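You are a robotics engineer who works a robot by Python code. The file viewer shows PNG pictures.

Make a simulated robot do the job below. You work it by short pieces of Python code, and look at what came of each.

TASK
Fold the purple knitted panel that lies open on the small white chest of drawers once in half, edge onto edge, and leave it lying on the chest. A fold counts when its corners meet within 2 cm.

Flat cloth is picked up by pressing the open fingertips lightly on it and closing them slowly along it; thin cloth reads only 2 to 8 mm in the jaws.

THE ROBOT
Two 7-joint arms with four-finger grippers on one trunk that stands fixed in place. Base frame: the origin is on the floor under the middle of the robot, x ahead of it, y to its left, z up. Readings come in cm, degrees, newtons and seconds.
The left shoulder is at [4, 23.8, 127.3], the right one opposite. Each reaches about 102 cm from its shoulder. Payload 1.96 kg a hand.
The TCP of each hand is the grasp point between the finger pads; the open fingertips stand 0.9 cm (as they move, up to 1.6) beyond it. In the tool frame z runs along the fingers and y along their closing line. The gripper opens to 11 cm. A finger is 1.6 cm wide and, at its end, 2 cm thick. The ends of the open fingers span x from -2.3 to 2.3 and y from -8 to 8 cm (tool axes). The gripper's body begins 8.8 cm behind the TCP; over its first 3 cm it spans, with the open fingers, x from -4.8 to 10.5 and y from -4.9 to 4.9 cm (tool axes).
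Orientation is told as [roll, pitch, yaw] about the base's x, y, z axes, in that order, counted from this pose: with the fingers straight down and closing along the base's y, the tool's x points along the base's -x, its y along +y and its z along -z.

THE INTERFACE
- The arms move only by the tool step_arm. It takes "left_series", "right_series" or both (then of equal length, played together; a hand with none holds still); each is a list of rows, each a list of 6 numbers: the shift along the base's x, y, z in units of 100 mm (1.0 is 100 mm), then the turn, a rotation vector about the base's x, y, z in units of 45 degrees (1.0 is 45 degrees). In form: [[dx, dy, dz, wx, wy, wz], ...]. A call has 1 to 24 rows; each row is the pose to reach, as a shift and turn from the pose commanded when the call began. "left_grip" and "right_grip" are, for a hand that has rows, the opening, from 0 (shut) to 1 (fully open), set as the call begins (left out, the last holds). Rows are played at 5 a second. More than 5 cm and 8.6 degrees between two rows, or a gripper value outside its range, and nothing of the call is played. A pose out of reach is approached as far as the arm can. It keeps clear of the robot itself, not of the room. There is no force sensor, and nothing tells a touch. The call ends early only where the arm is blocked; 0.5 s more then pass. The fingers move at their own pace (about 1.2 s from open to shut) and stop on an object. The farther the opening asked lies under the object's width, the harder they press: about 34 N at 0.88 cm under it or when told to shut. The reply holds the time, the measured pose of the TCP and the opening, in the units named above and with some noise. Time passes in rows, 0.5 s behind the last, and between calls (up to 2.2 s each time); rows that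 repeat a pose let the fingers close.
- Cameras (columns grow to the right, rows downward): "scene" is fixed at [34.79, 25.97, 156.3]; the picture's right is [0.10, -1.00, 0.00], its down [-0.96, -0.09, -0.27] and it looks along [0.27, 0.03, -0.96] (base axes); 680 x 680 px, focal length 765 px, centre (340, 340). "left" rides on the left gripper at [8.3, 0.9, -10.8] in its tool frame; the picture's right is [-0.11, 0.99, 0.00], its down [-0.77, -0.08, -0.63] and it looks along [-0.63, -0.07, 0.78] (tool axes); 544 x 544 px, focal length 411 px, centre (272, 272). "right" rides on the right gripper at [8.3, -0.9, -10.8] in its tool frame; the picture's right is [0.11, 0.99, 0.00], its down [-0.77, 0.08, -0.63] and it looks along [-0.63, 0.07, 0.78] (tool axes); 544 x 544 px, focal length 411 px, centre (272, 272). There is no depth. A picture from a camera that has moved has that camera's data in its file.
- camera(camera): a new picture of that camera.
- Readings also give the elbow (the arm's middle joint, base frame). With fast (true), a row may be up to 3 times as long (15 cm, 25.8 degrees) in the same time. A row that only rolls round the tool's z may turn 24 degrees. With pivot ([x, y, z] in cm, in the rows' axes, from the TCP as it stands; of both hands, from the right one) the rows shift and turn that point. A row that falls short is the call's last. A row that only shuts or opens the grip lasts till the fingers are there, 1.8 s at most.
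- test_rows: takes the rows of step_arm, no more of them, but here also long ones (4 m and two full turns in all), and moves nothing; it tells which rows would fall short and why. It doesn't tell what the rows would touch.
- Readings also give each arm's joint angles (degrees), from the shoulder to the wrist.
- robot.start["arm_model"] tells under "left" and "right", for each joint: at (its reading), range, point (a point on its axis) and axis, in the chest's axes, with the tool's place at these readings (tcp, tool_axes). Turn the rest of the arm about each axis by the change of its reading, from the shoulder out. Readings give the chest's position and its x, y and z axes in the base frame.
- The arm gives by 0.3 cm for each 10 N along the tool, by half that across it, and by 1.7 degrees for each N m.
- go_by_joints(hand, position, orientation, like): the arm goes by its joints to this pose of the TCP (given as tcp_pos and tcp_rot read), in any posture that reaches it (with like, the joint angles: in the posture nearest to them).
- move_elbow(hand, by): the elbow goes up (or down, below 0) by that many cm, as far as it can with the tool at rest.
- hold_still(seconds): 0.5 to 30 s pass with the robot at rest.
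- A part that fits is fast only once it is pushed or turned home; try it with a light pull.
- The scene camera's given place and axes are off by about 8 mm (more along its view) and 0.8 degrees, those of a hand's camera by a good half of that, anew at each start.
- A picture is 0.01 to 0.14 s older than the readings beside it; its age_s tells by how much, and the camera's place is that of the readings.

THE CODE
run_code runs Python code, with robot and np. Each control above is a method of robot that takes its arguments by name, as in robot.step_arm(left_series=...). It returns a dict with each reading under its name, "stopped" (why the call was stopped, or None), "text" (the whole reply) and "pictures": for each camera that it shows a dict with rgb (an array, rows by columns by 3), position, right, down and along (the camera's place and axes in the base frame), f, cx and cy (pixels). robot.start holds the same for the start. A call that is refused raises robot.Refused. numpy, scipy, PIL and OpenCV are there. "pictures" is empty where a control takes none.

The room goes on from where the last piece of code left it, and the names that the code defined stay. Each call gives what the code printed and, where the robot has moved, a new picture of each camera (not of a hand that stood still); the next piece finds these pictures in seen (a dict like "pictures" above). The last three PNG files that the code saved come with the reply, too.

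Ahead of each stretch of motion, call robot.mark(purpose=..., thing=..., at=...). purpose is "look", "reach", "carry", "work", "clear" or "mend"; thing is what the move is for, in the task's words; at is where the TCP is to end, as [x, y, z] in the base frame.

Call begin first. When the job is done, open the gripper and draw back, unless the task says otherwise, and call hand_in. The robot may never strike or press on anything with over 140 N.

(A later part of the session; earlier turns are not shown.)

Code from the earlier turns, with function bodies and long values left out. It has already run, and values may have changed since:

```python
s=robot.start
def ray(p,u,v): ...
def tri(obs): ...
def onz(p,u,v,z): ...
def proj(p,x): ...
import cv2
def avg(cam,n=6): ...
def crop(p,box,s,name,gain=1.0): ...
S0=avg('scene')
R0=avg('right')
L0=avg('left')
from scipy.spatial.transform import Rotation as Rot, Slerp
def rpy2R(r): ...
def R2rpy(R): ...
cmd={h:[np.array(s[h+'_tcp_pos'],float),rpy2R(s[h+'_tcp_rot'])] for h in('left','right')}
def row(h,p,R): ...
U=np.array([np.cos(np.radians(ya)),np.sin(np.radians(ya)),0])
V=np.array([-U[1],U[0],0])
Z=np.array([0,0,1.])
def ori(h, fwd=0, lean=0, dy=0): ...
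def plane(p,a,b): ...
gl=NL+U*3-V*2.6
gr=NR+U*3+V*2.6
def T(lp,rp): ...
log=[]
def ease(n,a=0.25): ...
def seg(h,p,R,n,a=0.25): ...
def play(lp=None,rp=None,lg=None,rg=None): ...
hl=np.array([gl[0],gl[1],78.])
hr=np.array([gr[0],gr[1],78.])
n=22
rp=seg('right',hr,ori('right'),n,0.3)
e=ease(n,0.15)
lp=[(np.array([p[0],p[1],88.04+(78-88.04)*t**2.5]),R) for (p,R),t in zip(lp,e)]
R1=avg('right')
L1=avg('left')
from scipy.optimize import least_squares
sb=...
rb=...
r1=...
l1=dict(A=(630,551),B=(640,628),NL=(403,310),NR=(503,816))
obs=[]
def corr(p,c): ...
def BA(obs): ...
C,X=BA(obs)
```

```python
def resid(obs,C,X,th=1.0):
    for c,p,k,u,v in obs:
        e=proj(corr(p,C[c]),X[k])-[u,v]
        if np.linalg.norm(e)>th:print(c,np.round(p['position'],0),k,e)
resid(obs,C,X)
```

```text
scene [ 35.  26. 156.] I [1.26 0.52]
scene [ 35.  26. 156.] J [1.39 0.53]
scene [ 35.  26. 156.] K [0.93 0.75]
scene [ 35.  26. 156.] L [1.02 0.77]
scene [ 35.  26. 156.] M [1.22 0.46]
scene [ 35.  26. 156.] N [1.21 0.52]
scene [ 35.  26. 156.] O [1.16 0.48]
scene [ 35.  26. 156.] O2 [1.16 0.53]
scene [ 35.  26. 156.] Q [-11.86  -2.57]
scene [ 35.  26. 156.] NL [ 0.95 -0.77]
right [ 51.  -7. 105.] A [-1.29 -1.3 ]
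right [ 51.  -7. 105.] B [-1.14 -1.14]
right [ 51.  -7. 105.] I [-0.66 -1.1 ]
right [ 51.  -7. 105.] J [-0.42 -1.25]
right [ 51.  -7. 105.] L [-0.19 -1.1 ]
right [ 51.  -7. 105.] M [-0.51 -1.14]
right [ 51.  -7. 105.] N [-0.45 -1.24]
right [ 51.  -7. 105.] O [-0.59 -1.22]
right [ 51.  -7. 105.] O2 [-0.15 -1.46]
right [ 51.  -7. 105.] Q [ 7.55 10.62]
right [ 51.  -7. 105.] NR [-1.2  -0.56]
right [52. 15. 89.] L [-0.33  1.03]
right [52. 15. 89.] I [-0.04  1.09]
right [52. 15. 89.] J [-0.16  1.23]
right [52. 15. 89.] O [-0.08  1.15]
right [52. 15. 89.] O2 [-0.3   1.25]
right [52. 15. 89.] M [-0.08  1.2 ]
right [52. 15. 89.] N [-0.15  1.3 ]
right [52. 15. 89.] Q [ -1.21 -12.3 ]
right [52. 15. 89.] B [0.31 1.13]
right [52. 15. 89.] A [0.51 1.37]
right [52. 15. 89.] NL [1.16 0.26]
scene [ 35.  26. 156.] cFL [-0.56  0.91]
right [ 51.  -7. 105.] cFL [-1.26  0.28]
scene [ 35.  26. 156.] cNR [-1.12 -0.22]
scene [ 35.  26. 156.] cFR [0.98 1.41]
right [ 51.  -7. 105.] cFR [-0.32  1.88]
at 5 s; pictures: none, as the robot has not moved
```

```python
obs=[(c,p,('Rr' if (p is R1 and k=='Q') else k),u,v) for c,p,k,u,v in obs]
C,X=BA(obs);resid(obs,C,X)
print(C)
for k in('NL','NR','FL','FR','cNL','cNR','cFL','cFR'):print(k,X[k])
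for k in ['G','H','M','N','D','E','J','Q','P','O']:print(k,proj(corr(L1,C['left']),X[k])*2)
crop(R1,(140,150,430,320),4,'a.png',1.2);crop(L1,(120,170,410,330),4,'b.png',1.5)
```

```text
rms 0.35771324351857714 z bead,cloth,top [70.87 70.95 70.36] [0.22 0.22 0.29]
scene [ 35.  26. 156.] cFL [-0.74  1.2 ]
right [ 51.  -7. 105.] cFL [-1.65  0.35]
{'scene': array([ 0.23, -0.03,  0.56, -0.22,  0.33, -0.38]), 'left': array([ 0.14, -0.39, -0.35,  0.12, -0.13,  0.2 ]), 'right': array([-0.01,  0.31,  0.08,  0.45, -0.05, -0.69])}
NL [53.36 39.99 70.98]
NR [49.13 20.17 70.95]
FL [82.3  34.68 70.93]
FR [78.06 14.95 70.95]
cNL [51.43 49.49 70.36]
cNR [44.9  12.31 70.37]
cFL [86.34 43.33 70.37]
cFR [80.    6.09 70.35]
G [842.51 534.  ]
H [808.82 570.74]
M [932.93 624.7 ]
N [971.58 596.79]
D [709.   709.26]
E [750.19 707.78]
J [874.75 672.34]
Q [1046.57  583.56]
P [1044.04  635.31]
O [972.27 641.94]
at 5 s; pictures: a.png, b.png
```

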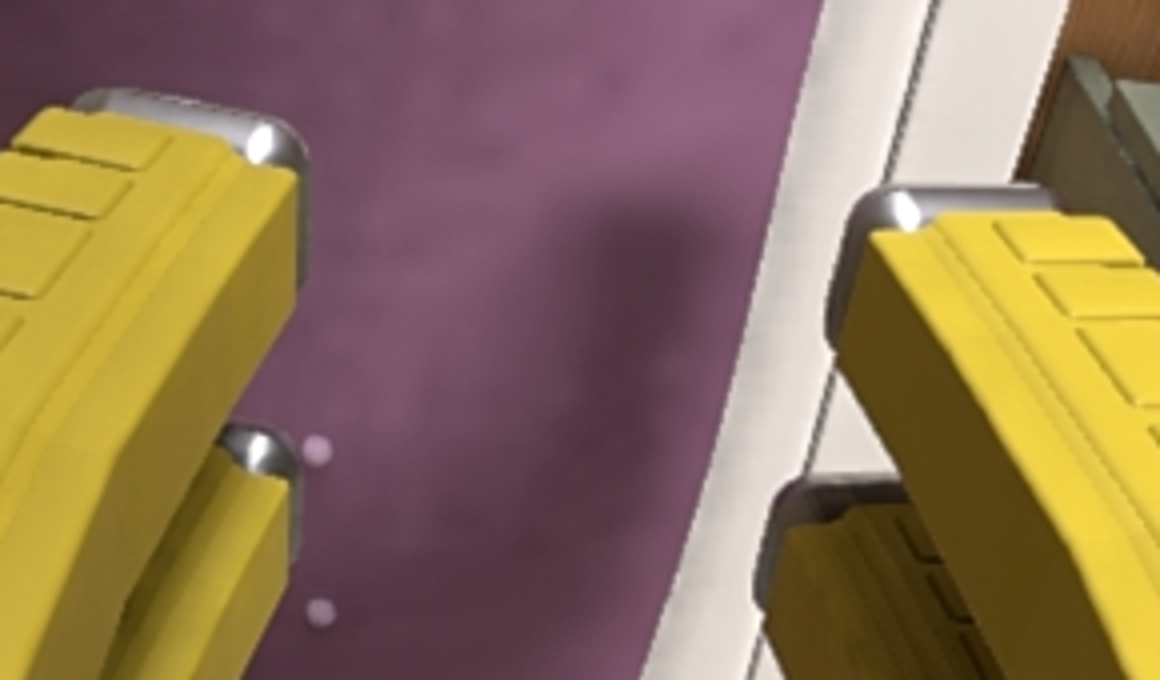

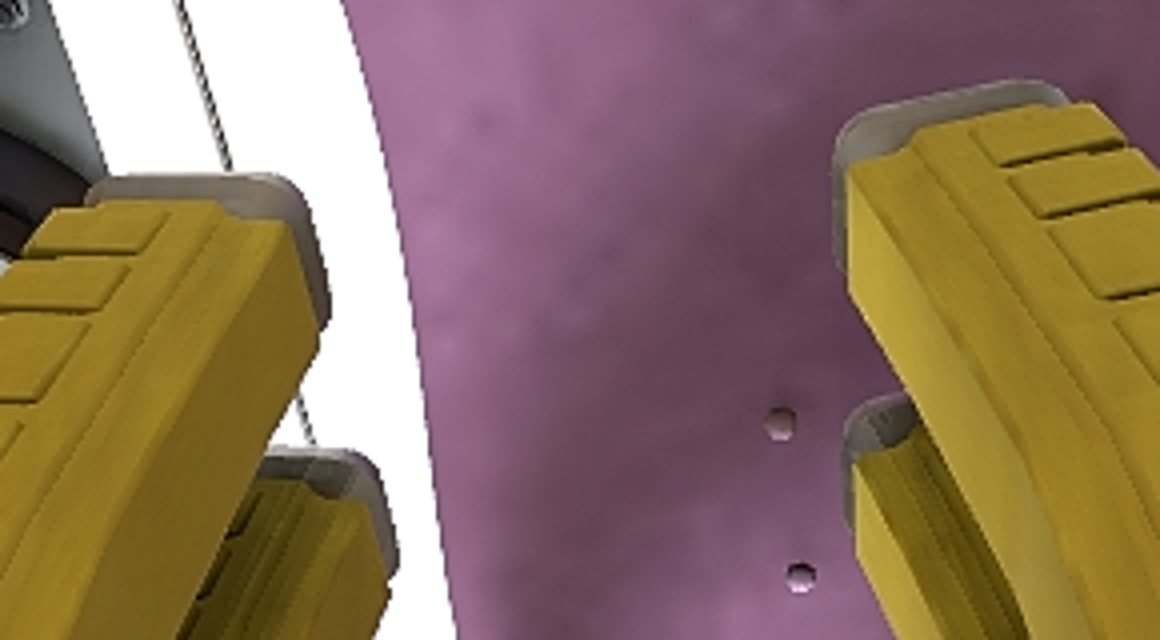

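```python
obs+=[('left',L1,'Q',1046/2,580/2),('left',L1,'P',1044/2,633/2)]
C,X=BA(obs)
def tooltip(h,p,u,v,xx,pose=None):
    q=corr(p,C[h]);o,d=ray(q,u,v);p0,Rm=pose or cmd[h]
    o=Rm.T@(o-p0);d=Rm.T@d;return o+d*(xx-o[0])/d[0]
for u,v in[(105,90),(255,113),(310,170),(890,185),(1035,185),(845,230)]:print('R',tooltip('right',R1,140+u/4,150+v/4,2.3))
for u,v in[(115,177),(275,174),(315,225),(875,108),(1030,80),(835,160)]:print('L',tooltip('left',L1,120+u/4,170+v/4,2.3))
# other hand's tips
def othertip(h,p,u,v,xx):
    q=corr(p,C[h]);o,d=ray(q,u,v);p0,Rm=cmd['left' if h=='right' else 'right']
    o=Rm.T@(o-p0);d=Rm.T@d;return o+d*(xx-o[0])/d[0]
for u,v in[(343,857),(392,867),(568,878),(617,875)]:print('L from R',othertip('right',R1,u/2,v/2,-2.3))
for u,v in[(443,890),(494,897),(660,886),(712,874)]:print('R from L',othertip('left',L1,u/2,v/2,-2.3))
def mask(p):
    a=p['rgb'].astype(float);return (a[...,0]>1.2*a[...,1])&(a[...,2]>1.1*a[...,1])&(a.sum(2)>70)
def outline(p,c,z=70.9):
    m=mask(p).astype(np.uint8);cs,_=cv2.findContours(m,cv2.RETR_EXTERNAL,cv2.CHAIN_APPROX_NONE)
    cn=max(cs,key=len)[:,0];q=corr(p,C[c]);return np.array([onz(q,u+.5,v+.5,z) for u,v in cn])
O0=outline(S0,'scene');org=X['NR'].copy()
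def uv(x):return np.stack([(x-org)@U,(x-org)@V],-1)
o=uv(O0)
for v in range(0,21,2):
    k=o[np.abs(o[:,1]-v)<.3]
    if len(k):print('v',v,k[:,0].min().round(2),k[:,0].max().round(2))
for u in range(0,31,2):
    k=o[np.abs(o[:,0]-u)<.3]
    if len(k):print('u',u,k[:,1].min().round(2),k[:,1].max().round(2))
for k in('NL','NR','FL','FR','cNL','cNR','cFL','cFR'):print(k,X[k],uv(X[k]))
print(uv(cmd['left'][0]),uv(cmd['right'][0]))
```

```text
rms 0.3597578114904388 z bead,cloth,top [70.86 70.95 70.36] [0.22 0.22 0.29]
R [ 2.3  -3.57  0.65]
R [ 2.3  -2.44  0.54]
R [ 2.3  -1.94 -0.24]
R [2.3  2.4  0.48]
R [2.3  3.59 0.74]
R [ 2.3   1.94 -0.29]
L [ 2.3  -3.85  0.64]
L [ 2.3  -2.5   0.43]
L [ 2.3  -2.06 -0.39]
L [2.3  2.23 0.55]
L [2.3  3.46 0.75]
L [ 2.3   1.85 -0.17]
L from R [-2.3   3.48  1.2 ]
L from R [-2.3   2.13  1.01]
L from R [-2.3  -2.68  1.05]
L from R [-2.3  -4.05  1.24]
R from L [-2.3   3.76  1.1 ]
R from L [-2.3   2.29  0.81]
R from L [-2.3  -2.33  0.86]
R from L [-2.3  -3.79  1.12]
v 0 -0.04 29.27
v 2 0.07 29.54
v 4 0.08 29.67
v 6 0.1 29.94
v 8 0.11 30.21
v 10 0.2 30.41
v 12 0.33 30.48
v 14 0.51 30.39
v 16 0.61 30.26
v 18 0.65 30.14
v 20 0.59 30.04
u 0 0.09 11.34
u 2 0.32 20.48
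u 4 0.71 20.6
u 6 0.98 20.61
u 8 1.07 20.61
u 10 1.03 20.74
u 12 0.94 20.9
u 14 0.86 21.1
u 16 0.87 21.15
u 18 0.97 20.97
u 20 0.93 20.67
u 22 0.77 20.41
u 24 0.46 20.15
u 26 0.18 20.12
u 28 0.04 20.2
u 30 4.34 20.17
NL [53.35 39.98 70.97] [ 0.62 20.25]
NR [49.12 20.17 70.95] [0. 0.]
FL [82.28 34.7  70.92] [30.04 20.22]
FR [78.06 14.97 70.95] [29.41  0.05]
cNL [51.42 49.49 70.35] [-2.98 29.26]
cNR [44.9  12.32 70.37] [-2.75 -8.48]
cFL [86.33 43.35 70.36] [32.47 29.46]
cFR [80.    6.11 70.34] [32.9  -8.31]
[ 3.79 18.74] [3.11 3.37]
at 5 s; pictures: none, as the robot has not moved
```

```python
pose0={h:[np.array(s[h+'_tcp_pos'],float),rpy2R(s[h+'_tcp_rot'])] for h in('left','right')}
for u,v in[(35,346),(135,345),(985,434),(1080,455)]:print('R open',tooltip('right',R0,u/2,v/2,2.3,pose0['right']))
for u,v in[(30,492),(115,467),(950,381),(1060,388)]:print('L open',tooltip('left',L0,u/2,v/2,2.3,pose0['left']))
def W(u,v,z):return np.array([org[0],org[1],0])+U*u+V*v+Z*z
def meas(n=8):
    rs=[robot.camera(camera='scene') for i in range(n)]
    out={}
    for h in('left','right'):
        if h+'_tcp_pos' in rs[0]:
            a=np.array([r[h+'_tcp_pos'] for r in rs]);print(h,'err',a.mean(0)-cmd[h][0],'sd',a.std(0),'rot',np.mean([r[h+'_tcp_rot'] for r in rs],0),'w',np.mean([r[h+'_gripper_width'] for r in rs]).round(2))
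    return rs[-1]
meas()
lp=seg('left',W(3.3,18.1,72.4),ori('left'),8);rp=seg('right',W(2.75,3.1,72.4),ori('right'),8)
t=T(lp,rp);print(t)
if t.startswith('every'):
    robot.mark(purpose='reach',thing='near corners of the purple knitted panel',at=[float(x) for x in W(3.3,18.1,71.6)])
    r=play(lp,rp,0.33,0.33);meas()
    R2=avg('right');L2=avg('left')
    crop(R2,(100,80,460,380),3,'a.png',1.2);crop(L2,(90,80,450,380),3,'b.png',1.5)
```

```text
R open [ 2.3  -7.11 -0.64]
R open [ 2.3  -5.94 -0.31]
R open [ 2.3   6.31 -0.24]
R open [ 2.3   7.61 -0.57]
L open [ 2.3  -8.    0.15]
L open [ 2.3  -6.77  0.68]
L open [2.3  6.88 0.73]
L open [2.3  8.29 0.2 ]
every row is in reach
t 6.9 stopped None
  left [55.63, 37.45, 72.46] [-0.1, 0.0, -100.5] w 3.7 err [0.03 0.06 0.06]
  right [52.53, 22.82, 72.39] [-0.2, -0.2, 79.6] w 3.73 err [ 0.15  0.09 -0.01]
at 7 s; pictures: scene, right, left, a.png, b.png
```

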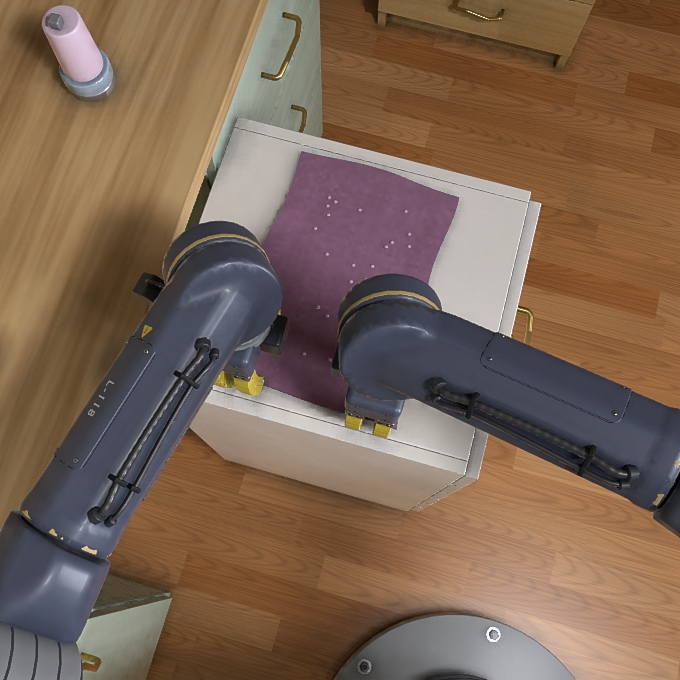

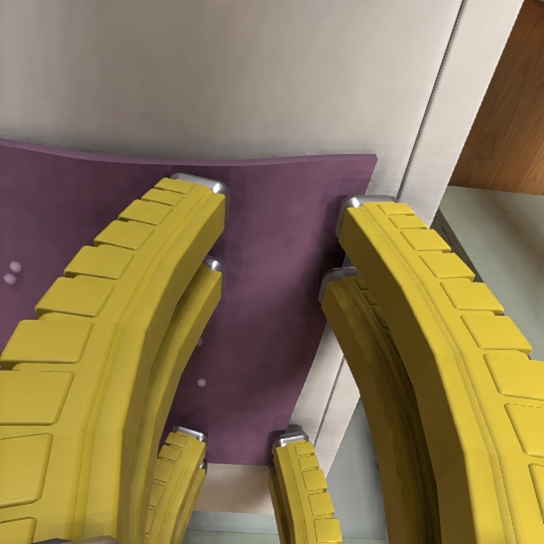

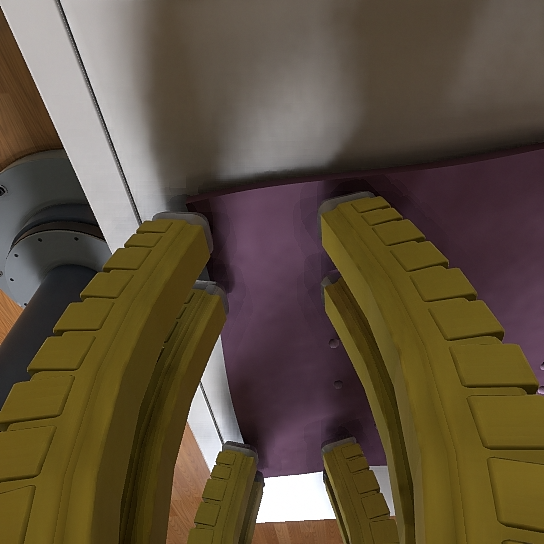

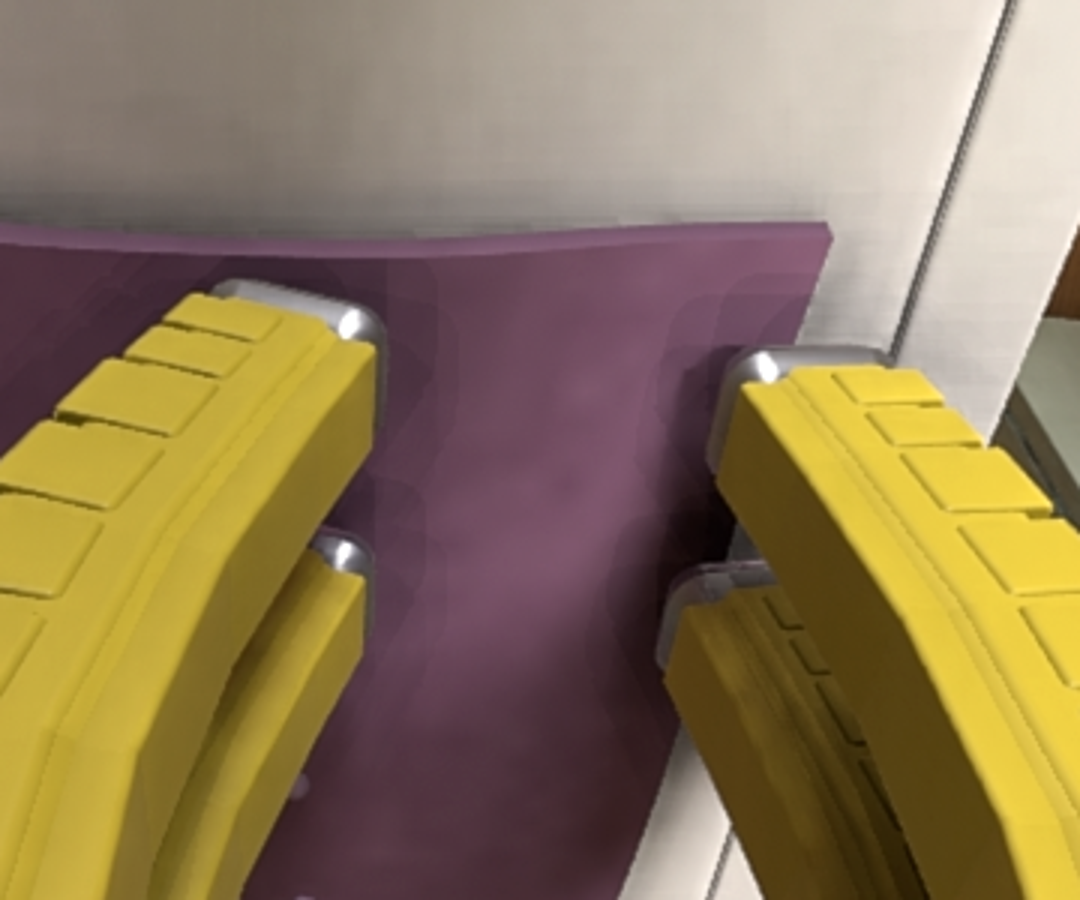

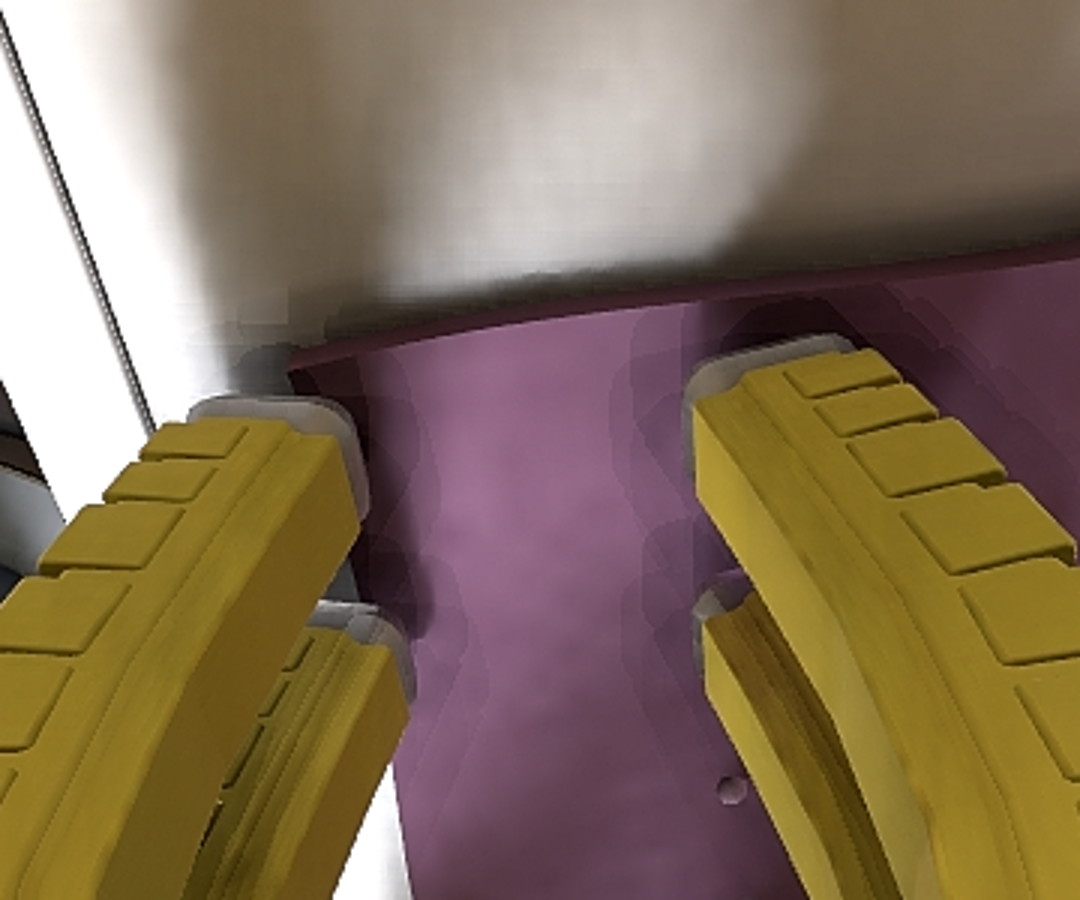

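```python
lp=seg('left',W(3.35,18.1,71.75),ori('left'),3);rp=seg('right',W(2.75,3.1,71.75),ori('right'),3)
r=play(lp,rp)
R3=avg('right');L3=avg('left')
crop(R3,(100,80,460,480),3,'a.png',1.2);crop(L3,(90,80,450,480),3,'b.png',1.5)
print(R2['position'],R3['position'],L2['position'],L3['position'])
```

```text
t 7.9 stopped None
  left [55.76, 37.31, 71.9] [-0.1, 0.1, -100.3] w 3.77 err [ 0.11 -0.07  0.15]
  right [52.57, 22.97, 71.89] [-0.1, -0.3, 79.5] w 3.76 err [0.19 0.24 0.14]
[51.85 14.44 83.26] [51.84 14.53 82.59] [57.76 45.25 83.22] [57.88 45.43 82.64]
at 8 s; pictures: scene, right, left, a.png, b.png
```

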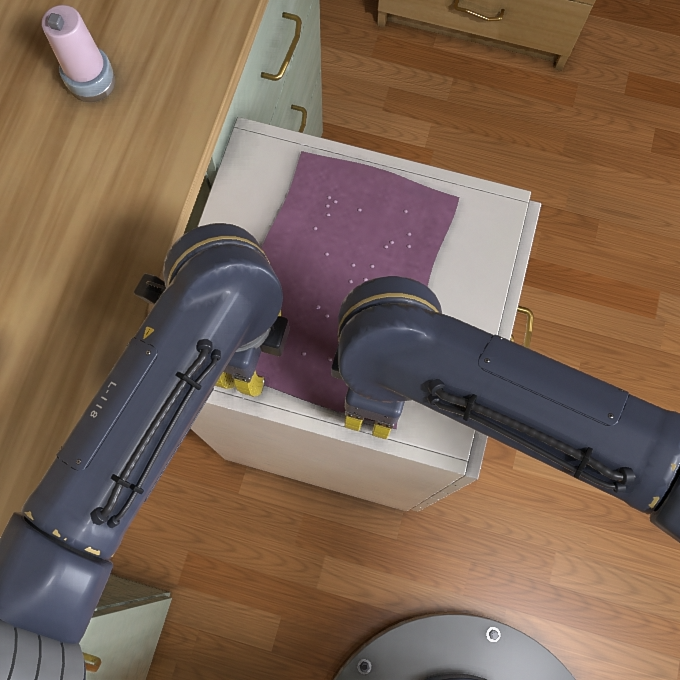

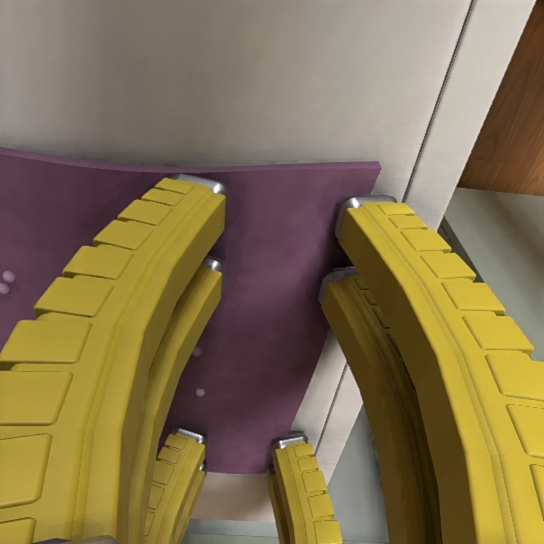

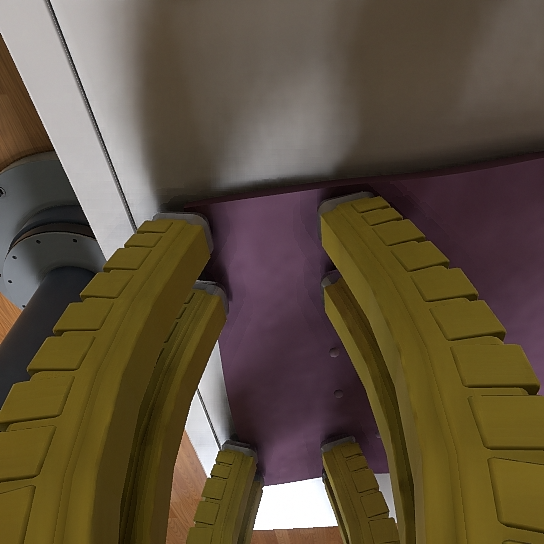

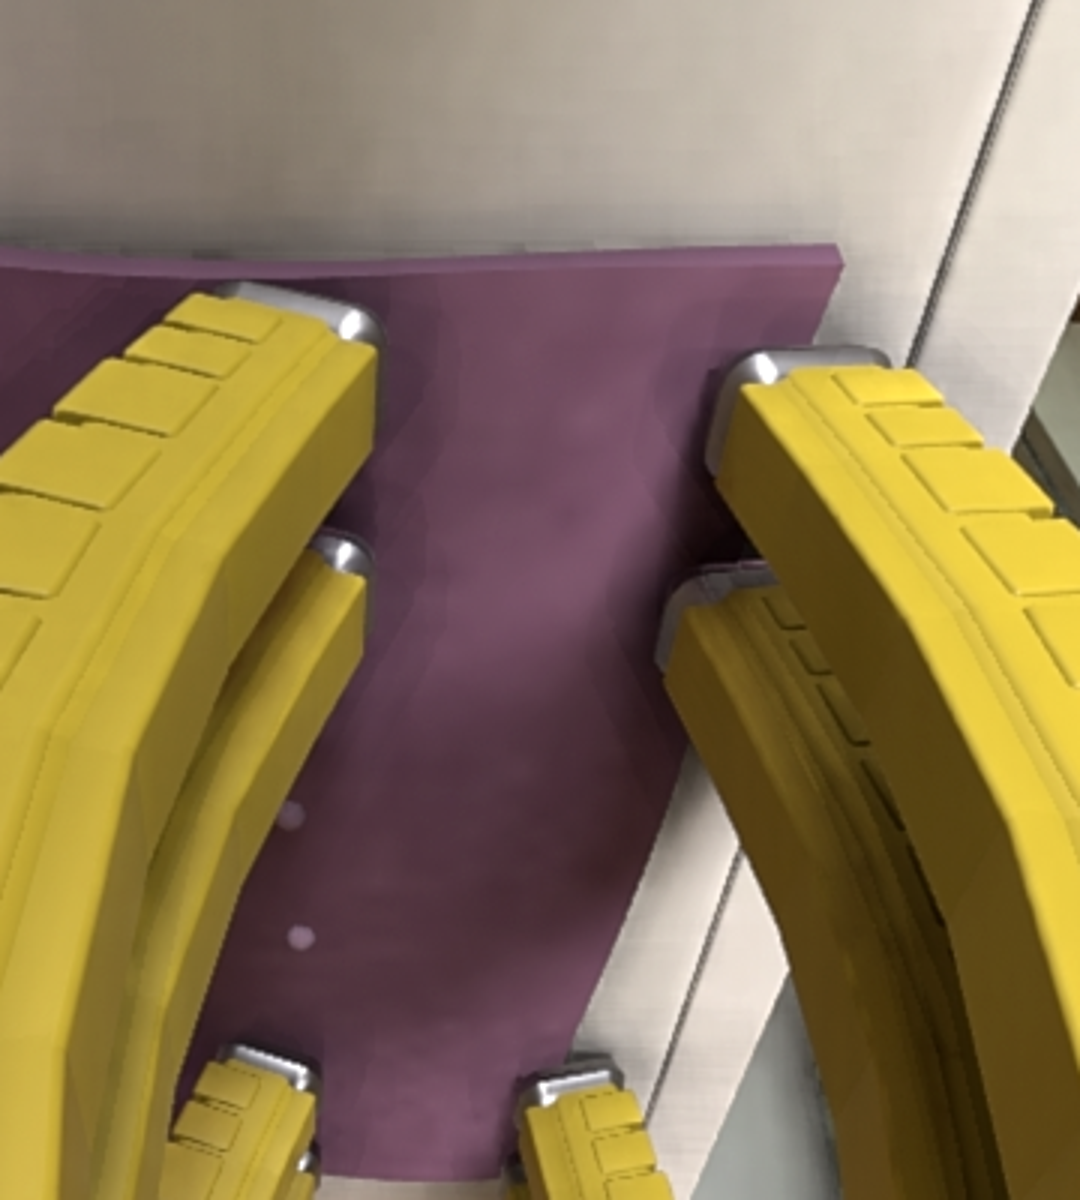

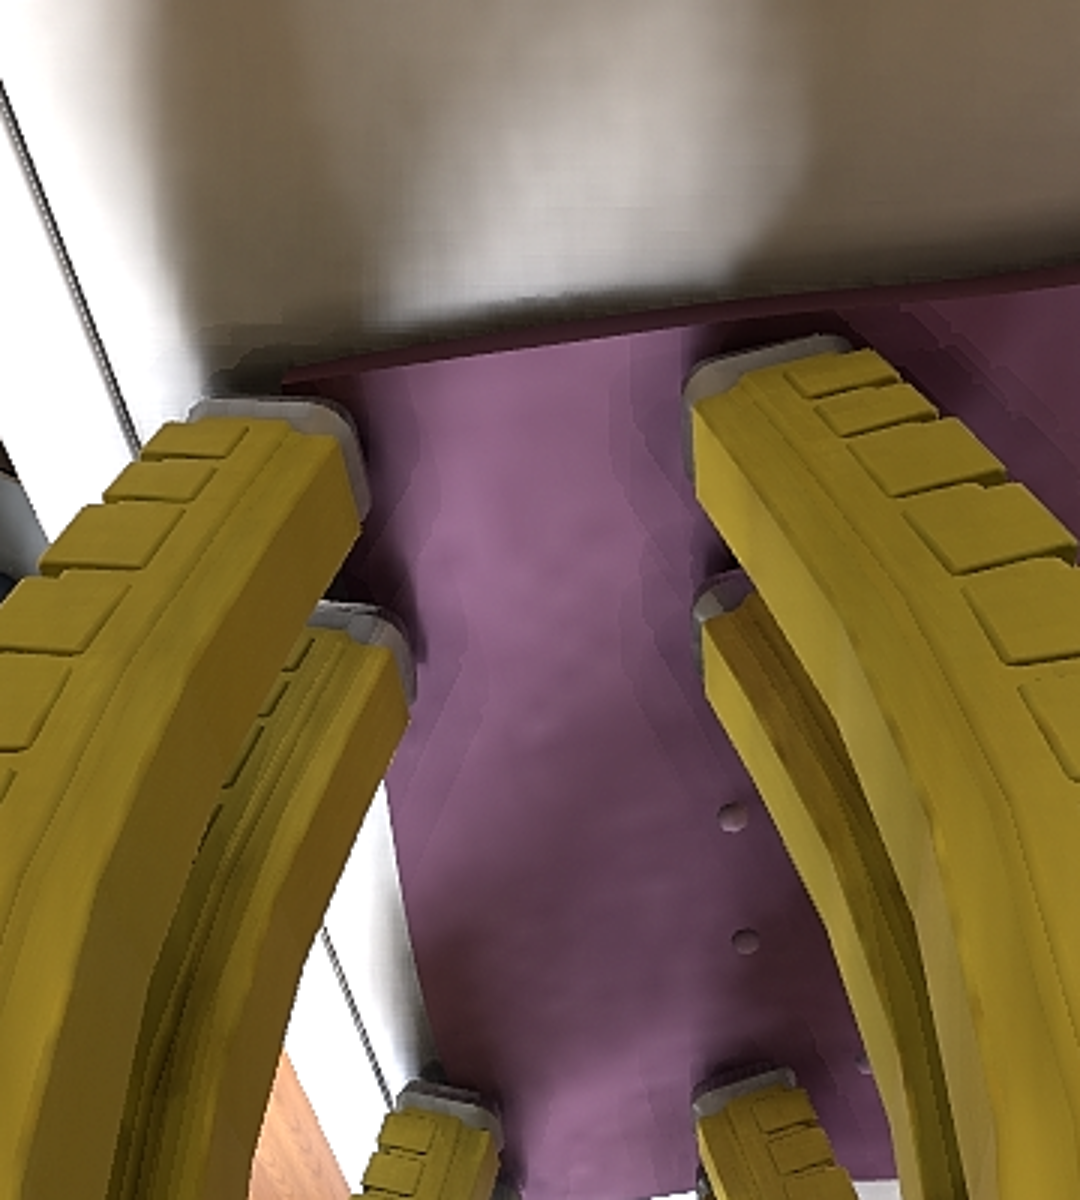

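```python
robot.mark(purpose='work',thing='pinch the near corners of the purple knitted panel',at=[float(x) for x in W(3.35,18.1,71.55)])
for g,z in[(0.26,71.6),(0.18,71.55)]:
    r=play(seg('left',W(3.35,18.1,z),ori('left'),1),seg('right',W(2.75,3.1,z),ori('right'),1),g,g)
R3=avg('right',3);L3=avg('left',3)
crop(R3,(100,80,460,480),3,'a.png',1.2);crop(L3,(90,80,450,480),3,'b.png',1.5)
print(R3['position'],L3['position'])
```

```text
t 8.6 stopped None
  left [55.62, 37.4, 71.85] [0.1, 0.0, -100.3] w 2.88 err [-0.03  0.02  0.25]
  right [52.49, 23.03, 71.86] [-0.2, -0.3, 79.6] w 2.89 err [0.11 0.3  0.26]
t 9.4 stopped None
  left [55.67, 37.37, 71.77] [0.2, -0.1, -100.2] w 2.07 err [ 0.02 -0.01  0.22]
  right [52.42, 23.08, 71.78] [-0.1, -0.4, 79.6] w 2.09 err [0.04 0.35 0.23]
[51.81 14.56 82.37] [57.85 45.3  82.44]
at 9 s; pictures: scene, right, left, a.png, b.png
```

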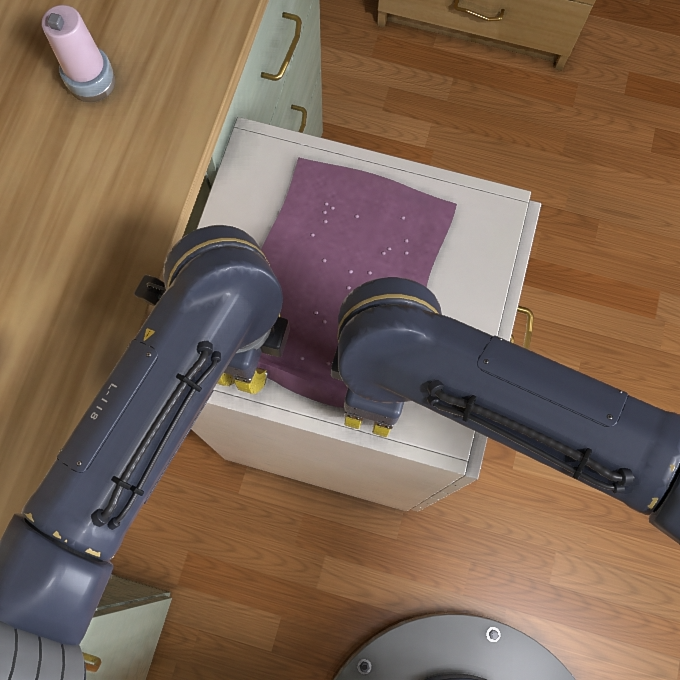

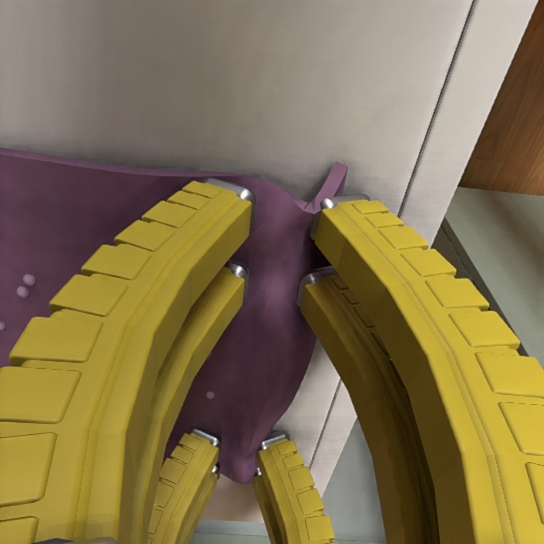

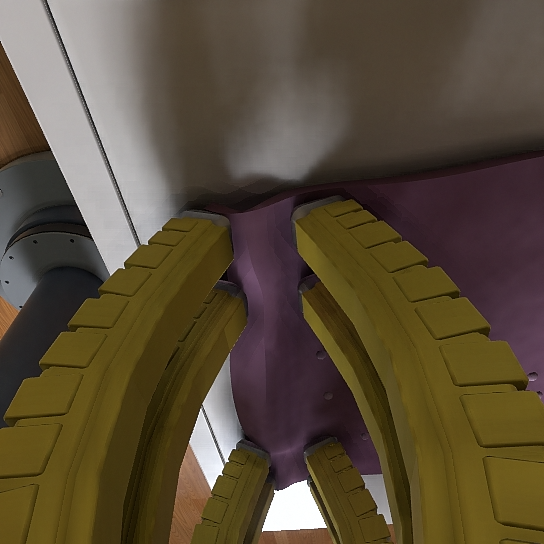

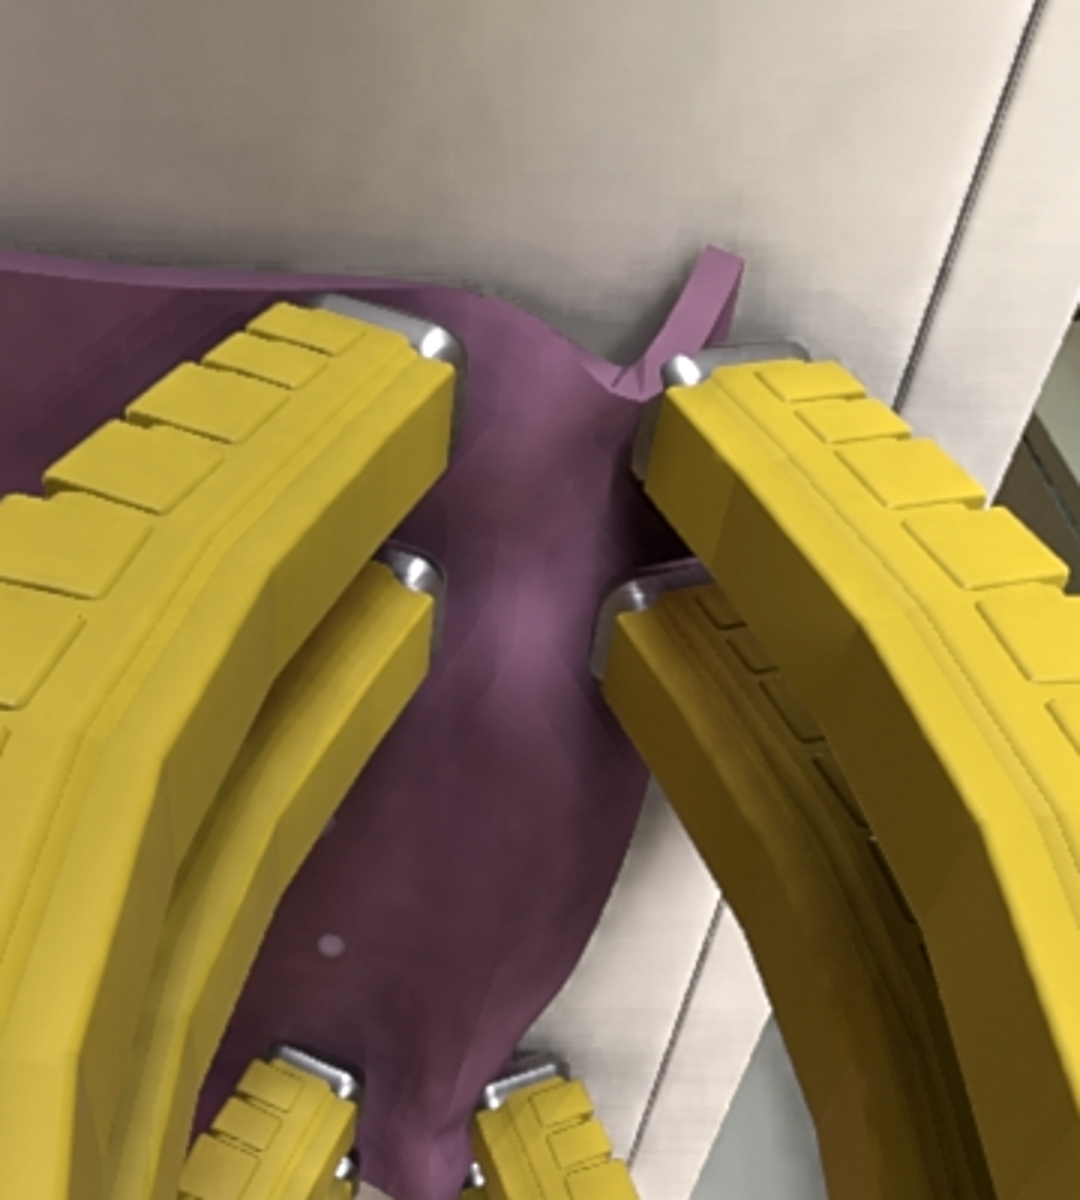

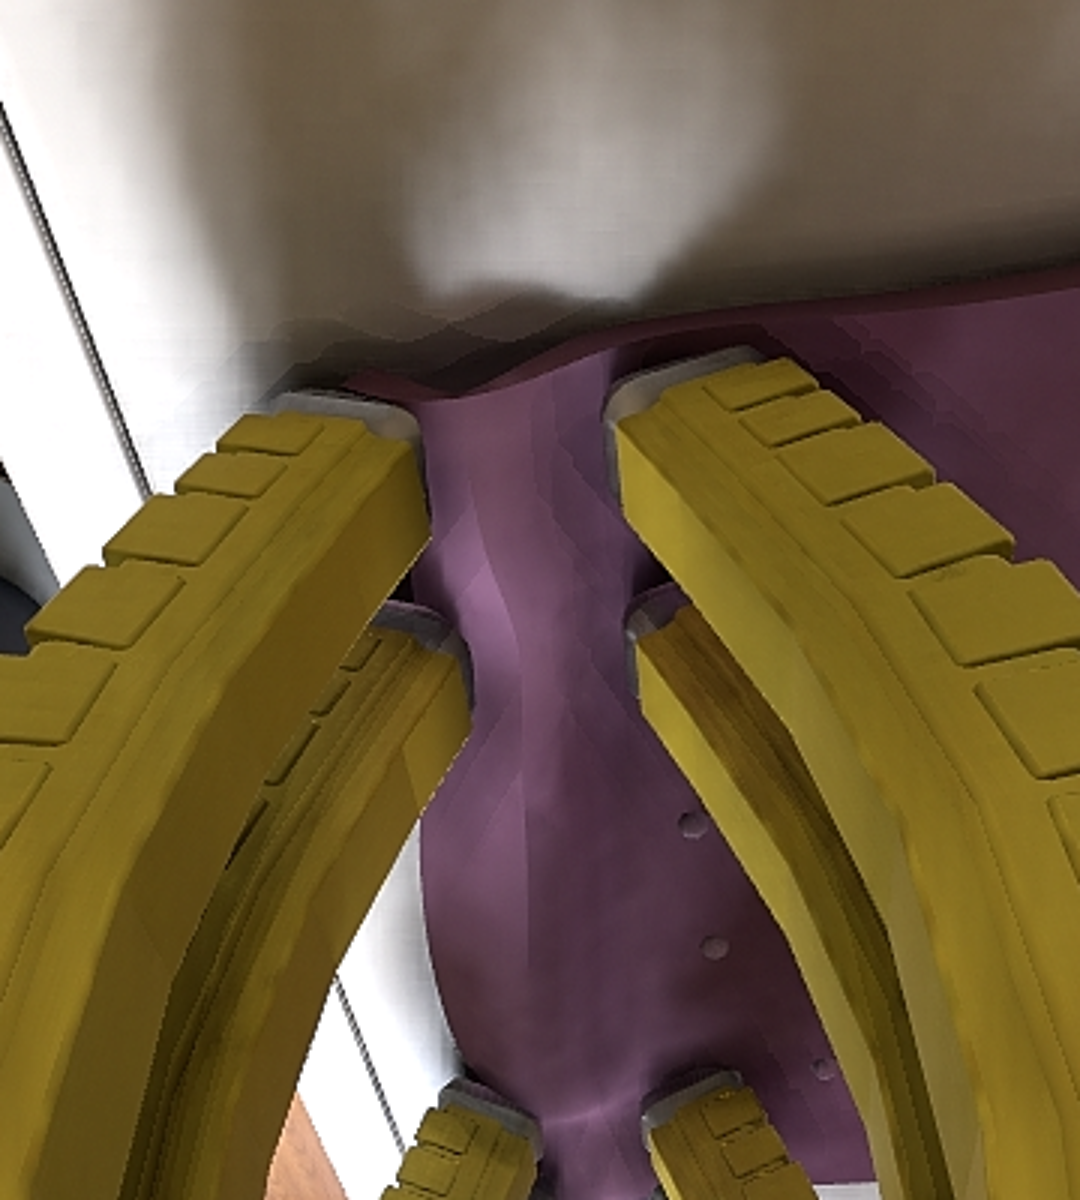

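```python
for g,z,n in[(0.10,71.45,1),(0.0,71.4,3)]:
    r=play(seg('left',W(3.35,18.1,z),ori('left'),n),seg('right',W(2.75,3.1,z),ori('right'),n),g,g)
R3=avg('right',3);L3=avg('left',3)
crop(R3,(100,100,460,520),3,'a.png',1.2);crop(L3,(90,100,450,520),3,'b.png',1.5)
print(R3['position'],L3['position'])
```

```text
t 10.2 stopped None
  left [55.65, 37.38, 71.67] [0.3, -0.2, -100.2] w 1.24 err [ 0.   -0.    0.22]
  right [52.48, 22.99, 71.71] [-0.3, -0.1, 79.7] w 1.24 err [0.1  0.26 0.26]
t 15.8 stopped None
  left [55.68, 37.44, 71.6] [0.1, -0.1, -100.4] w 0.53 err [0.03 0.06 0.2 ]
  right [52.46, 22.98, 71.7] [0.0, -0.2, 79.9] w 0.31 err [0.08 0.25 0.3 ]
[51.91 14.56 82.28] [57.84 45.37 82.3 ]
at 16 s; pictures: scene, right, left, a.png, b.png
```

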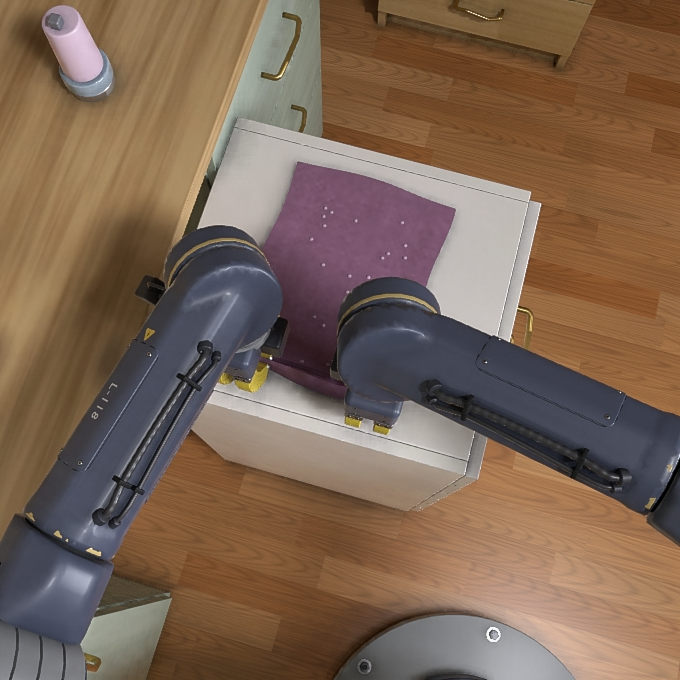

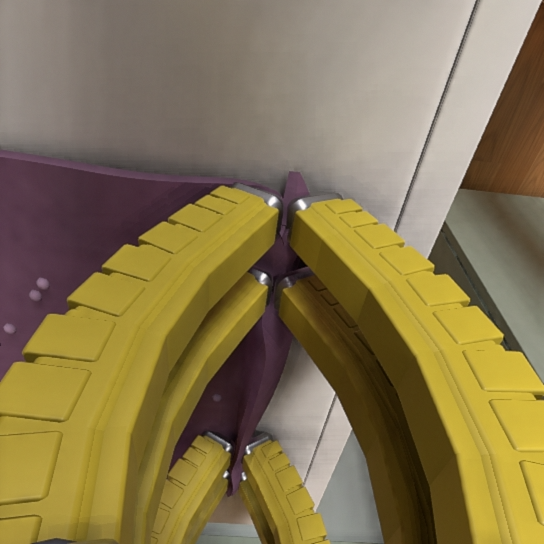

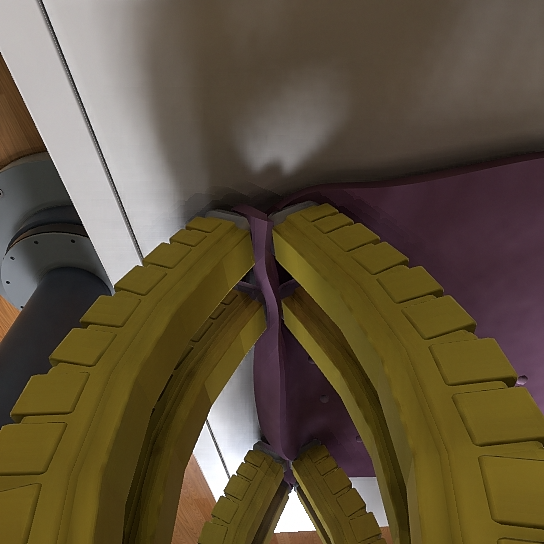

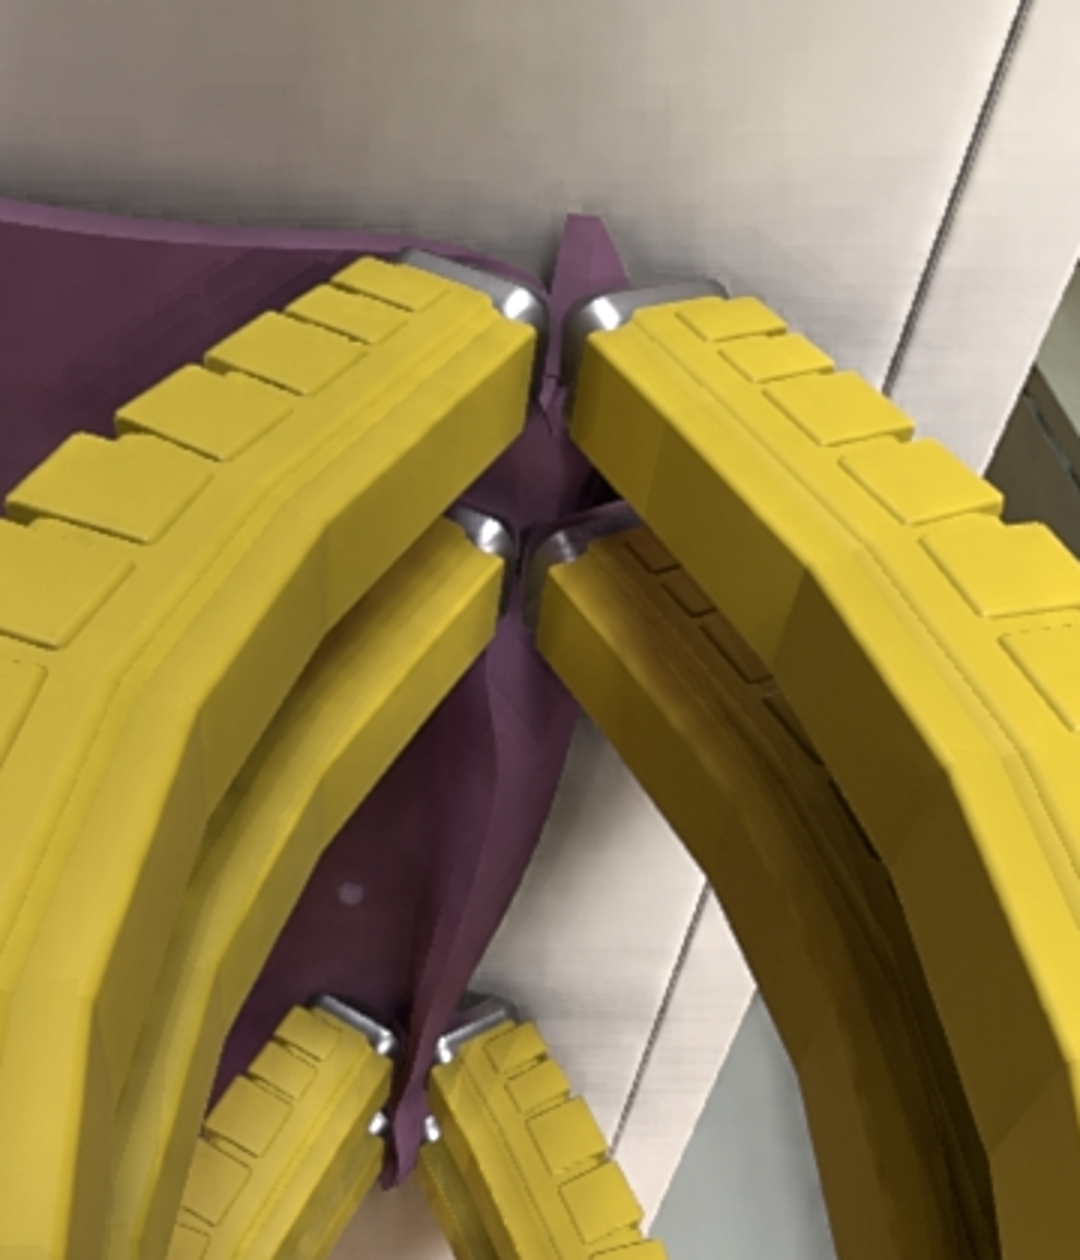

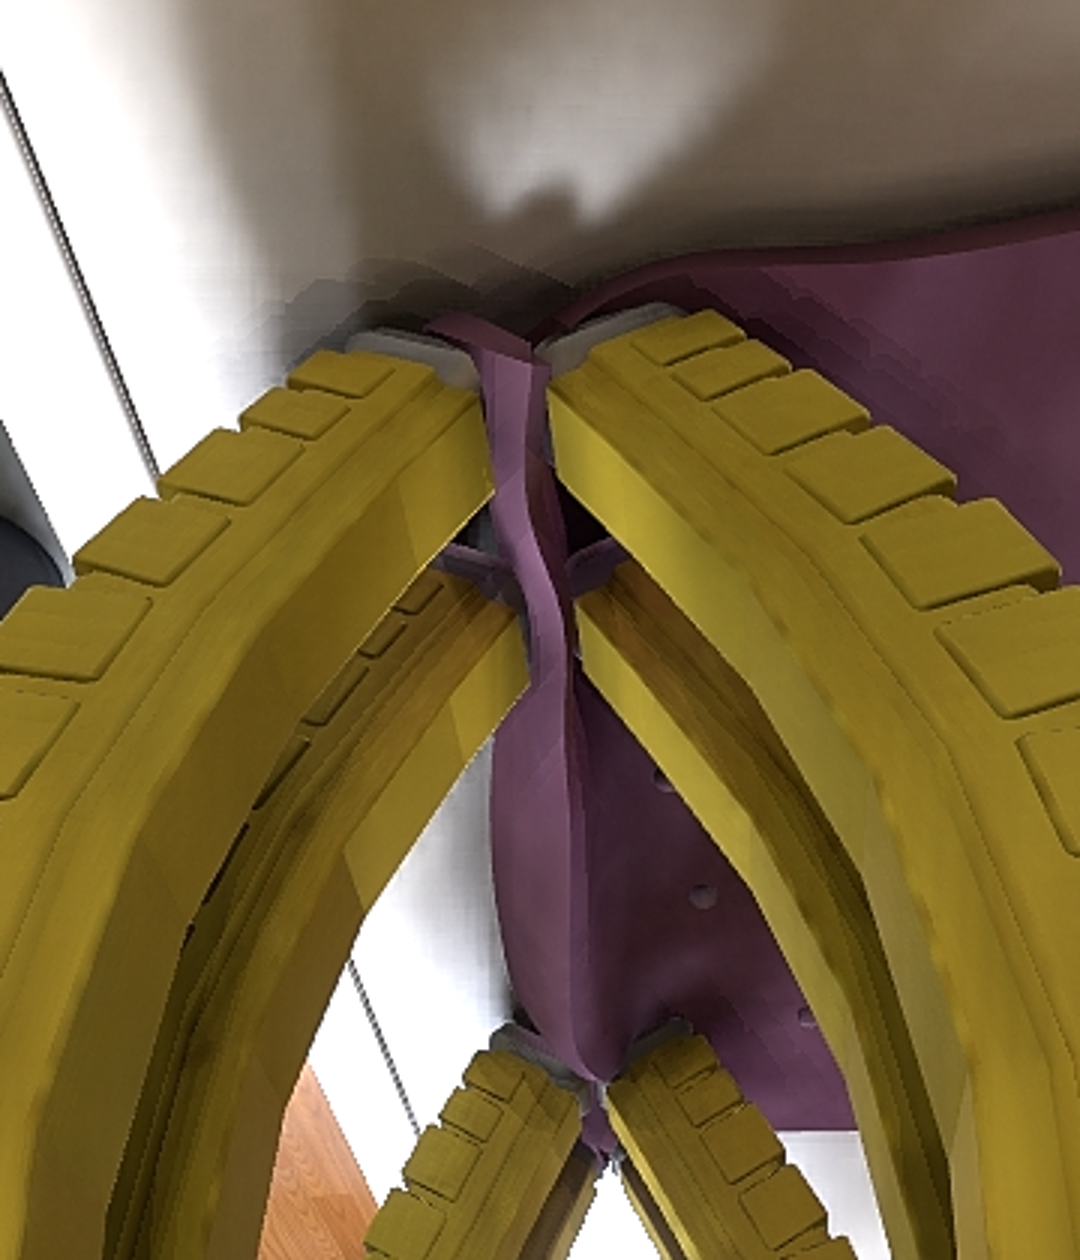

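```python
robot.mark(purpose='work',thing='lift the near edge of the purple knitted panel',at=[float(x) for x in W(2.35,18.1,77)])
r=play(seg('left',W(2.35,18.1,77),ori('left'),8),seg('right',W(1.75,3.1,77),ori('right'),8))
R3=avg('right',3);L3=avg('left',3)
crop(R3,(0,60,460,520),2,'a.png',1.2);crop(L3,(84,60,544,520),2,'b.png',1.5)
```

```text
t 17.9 stopped None
  left [54.61, 37.5, 76.97] [0.0, -0.1, -100.5] w 0.47 err [-0.06 -0.06 -0.03]
  right [51.43, 23.06, 77.12] [0.1, -0.2, 79.8] w 0.24 err [0.04 0.15 0.12]
at 18 s; pictures: scene, right, left, a.png, b.png
```

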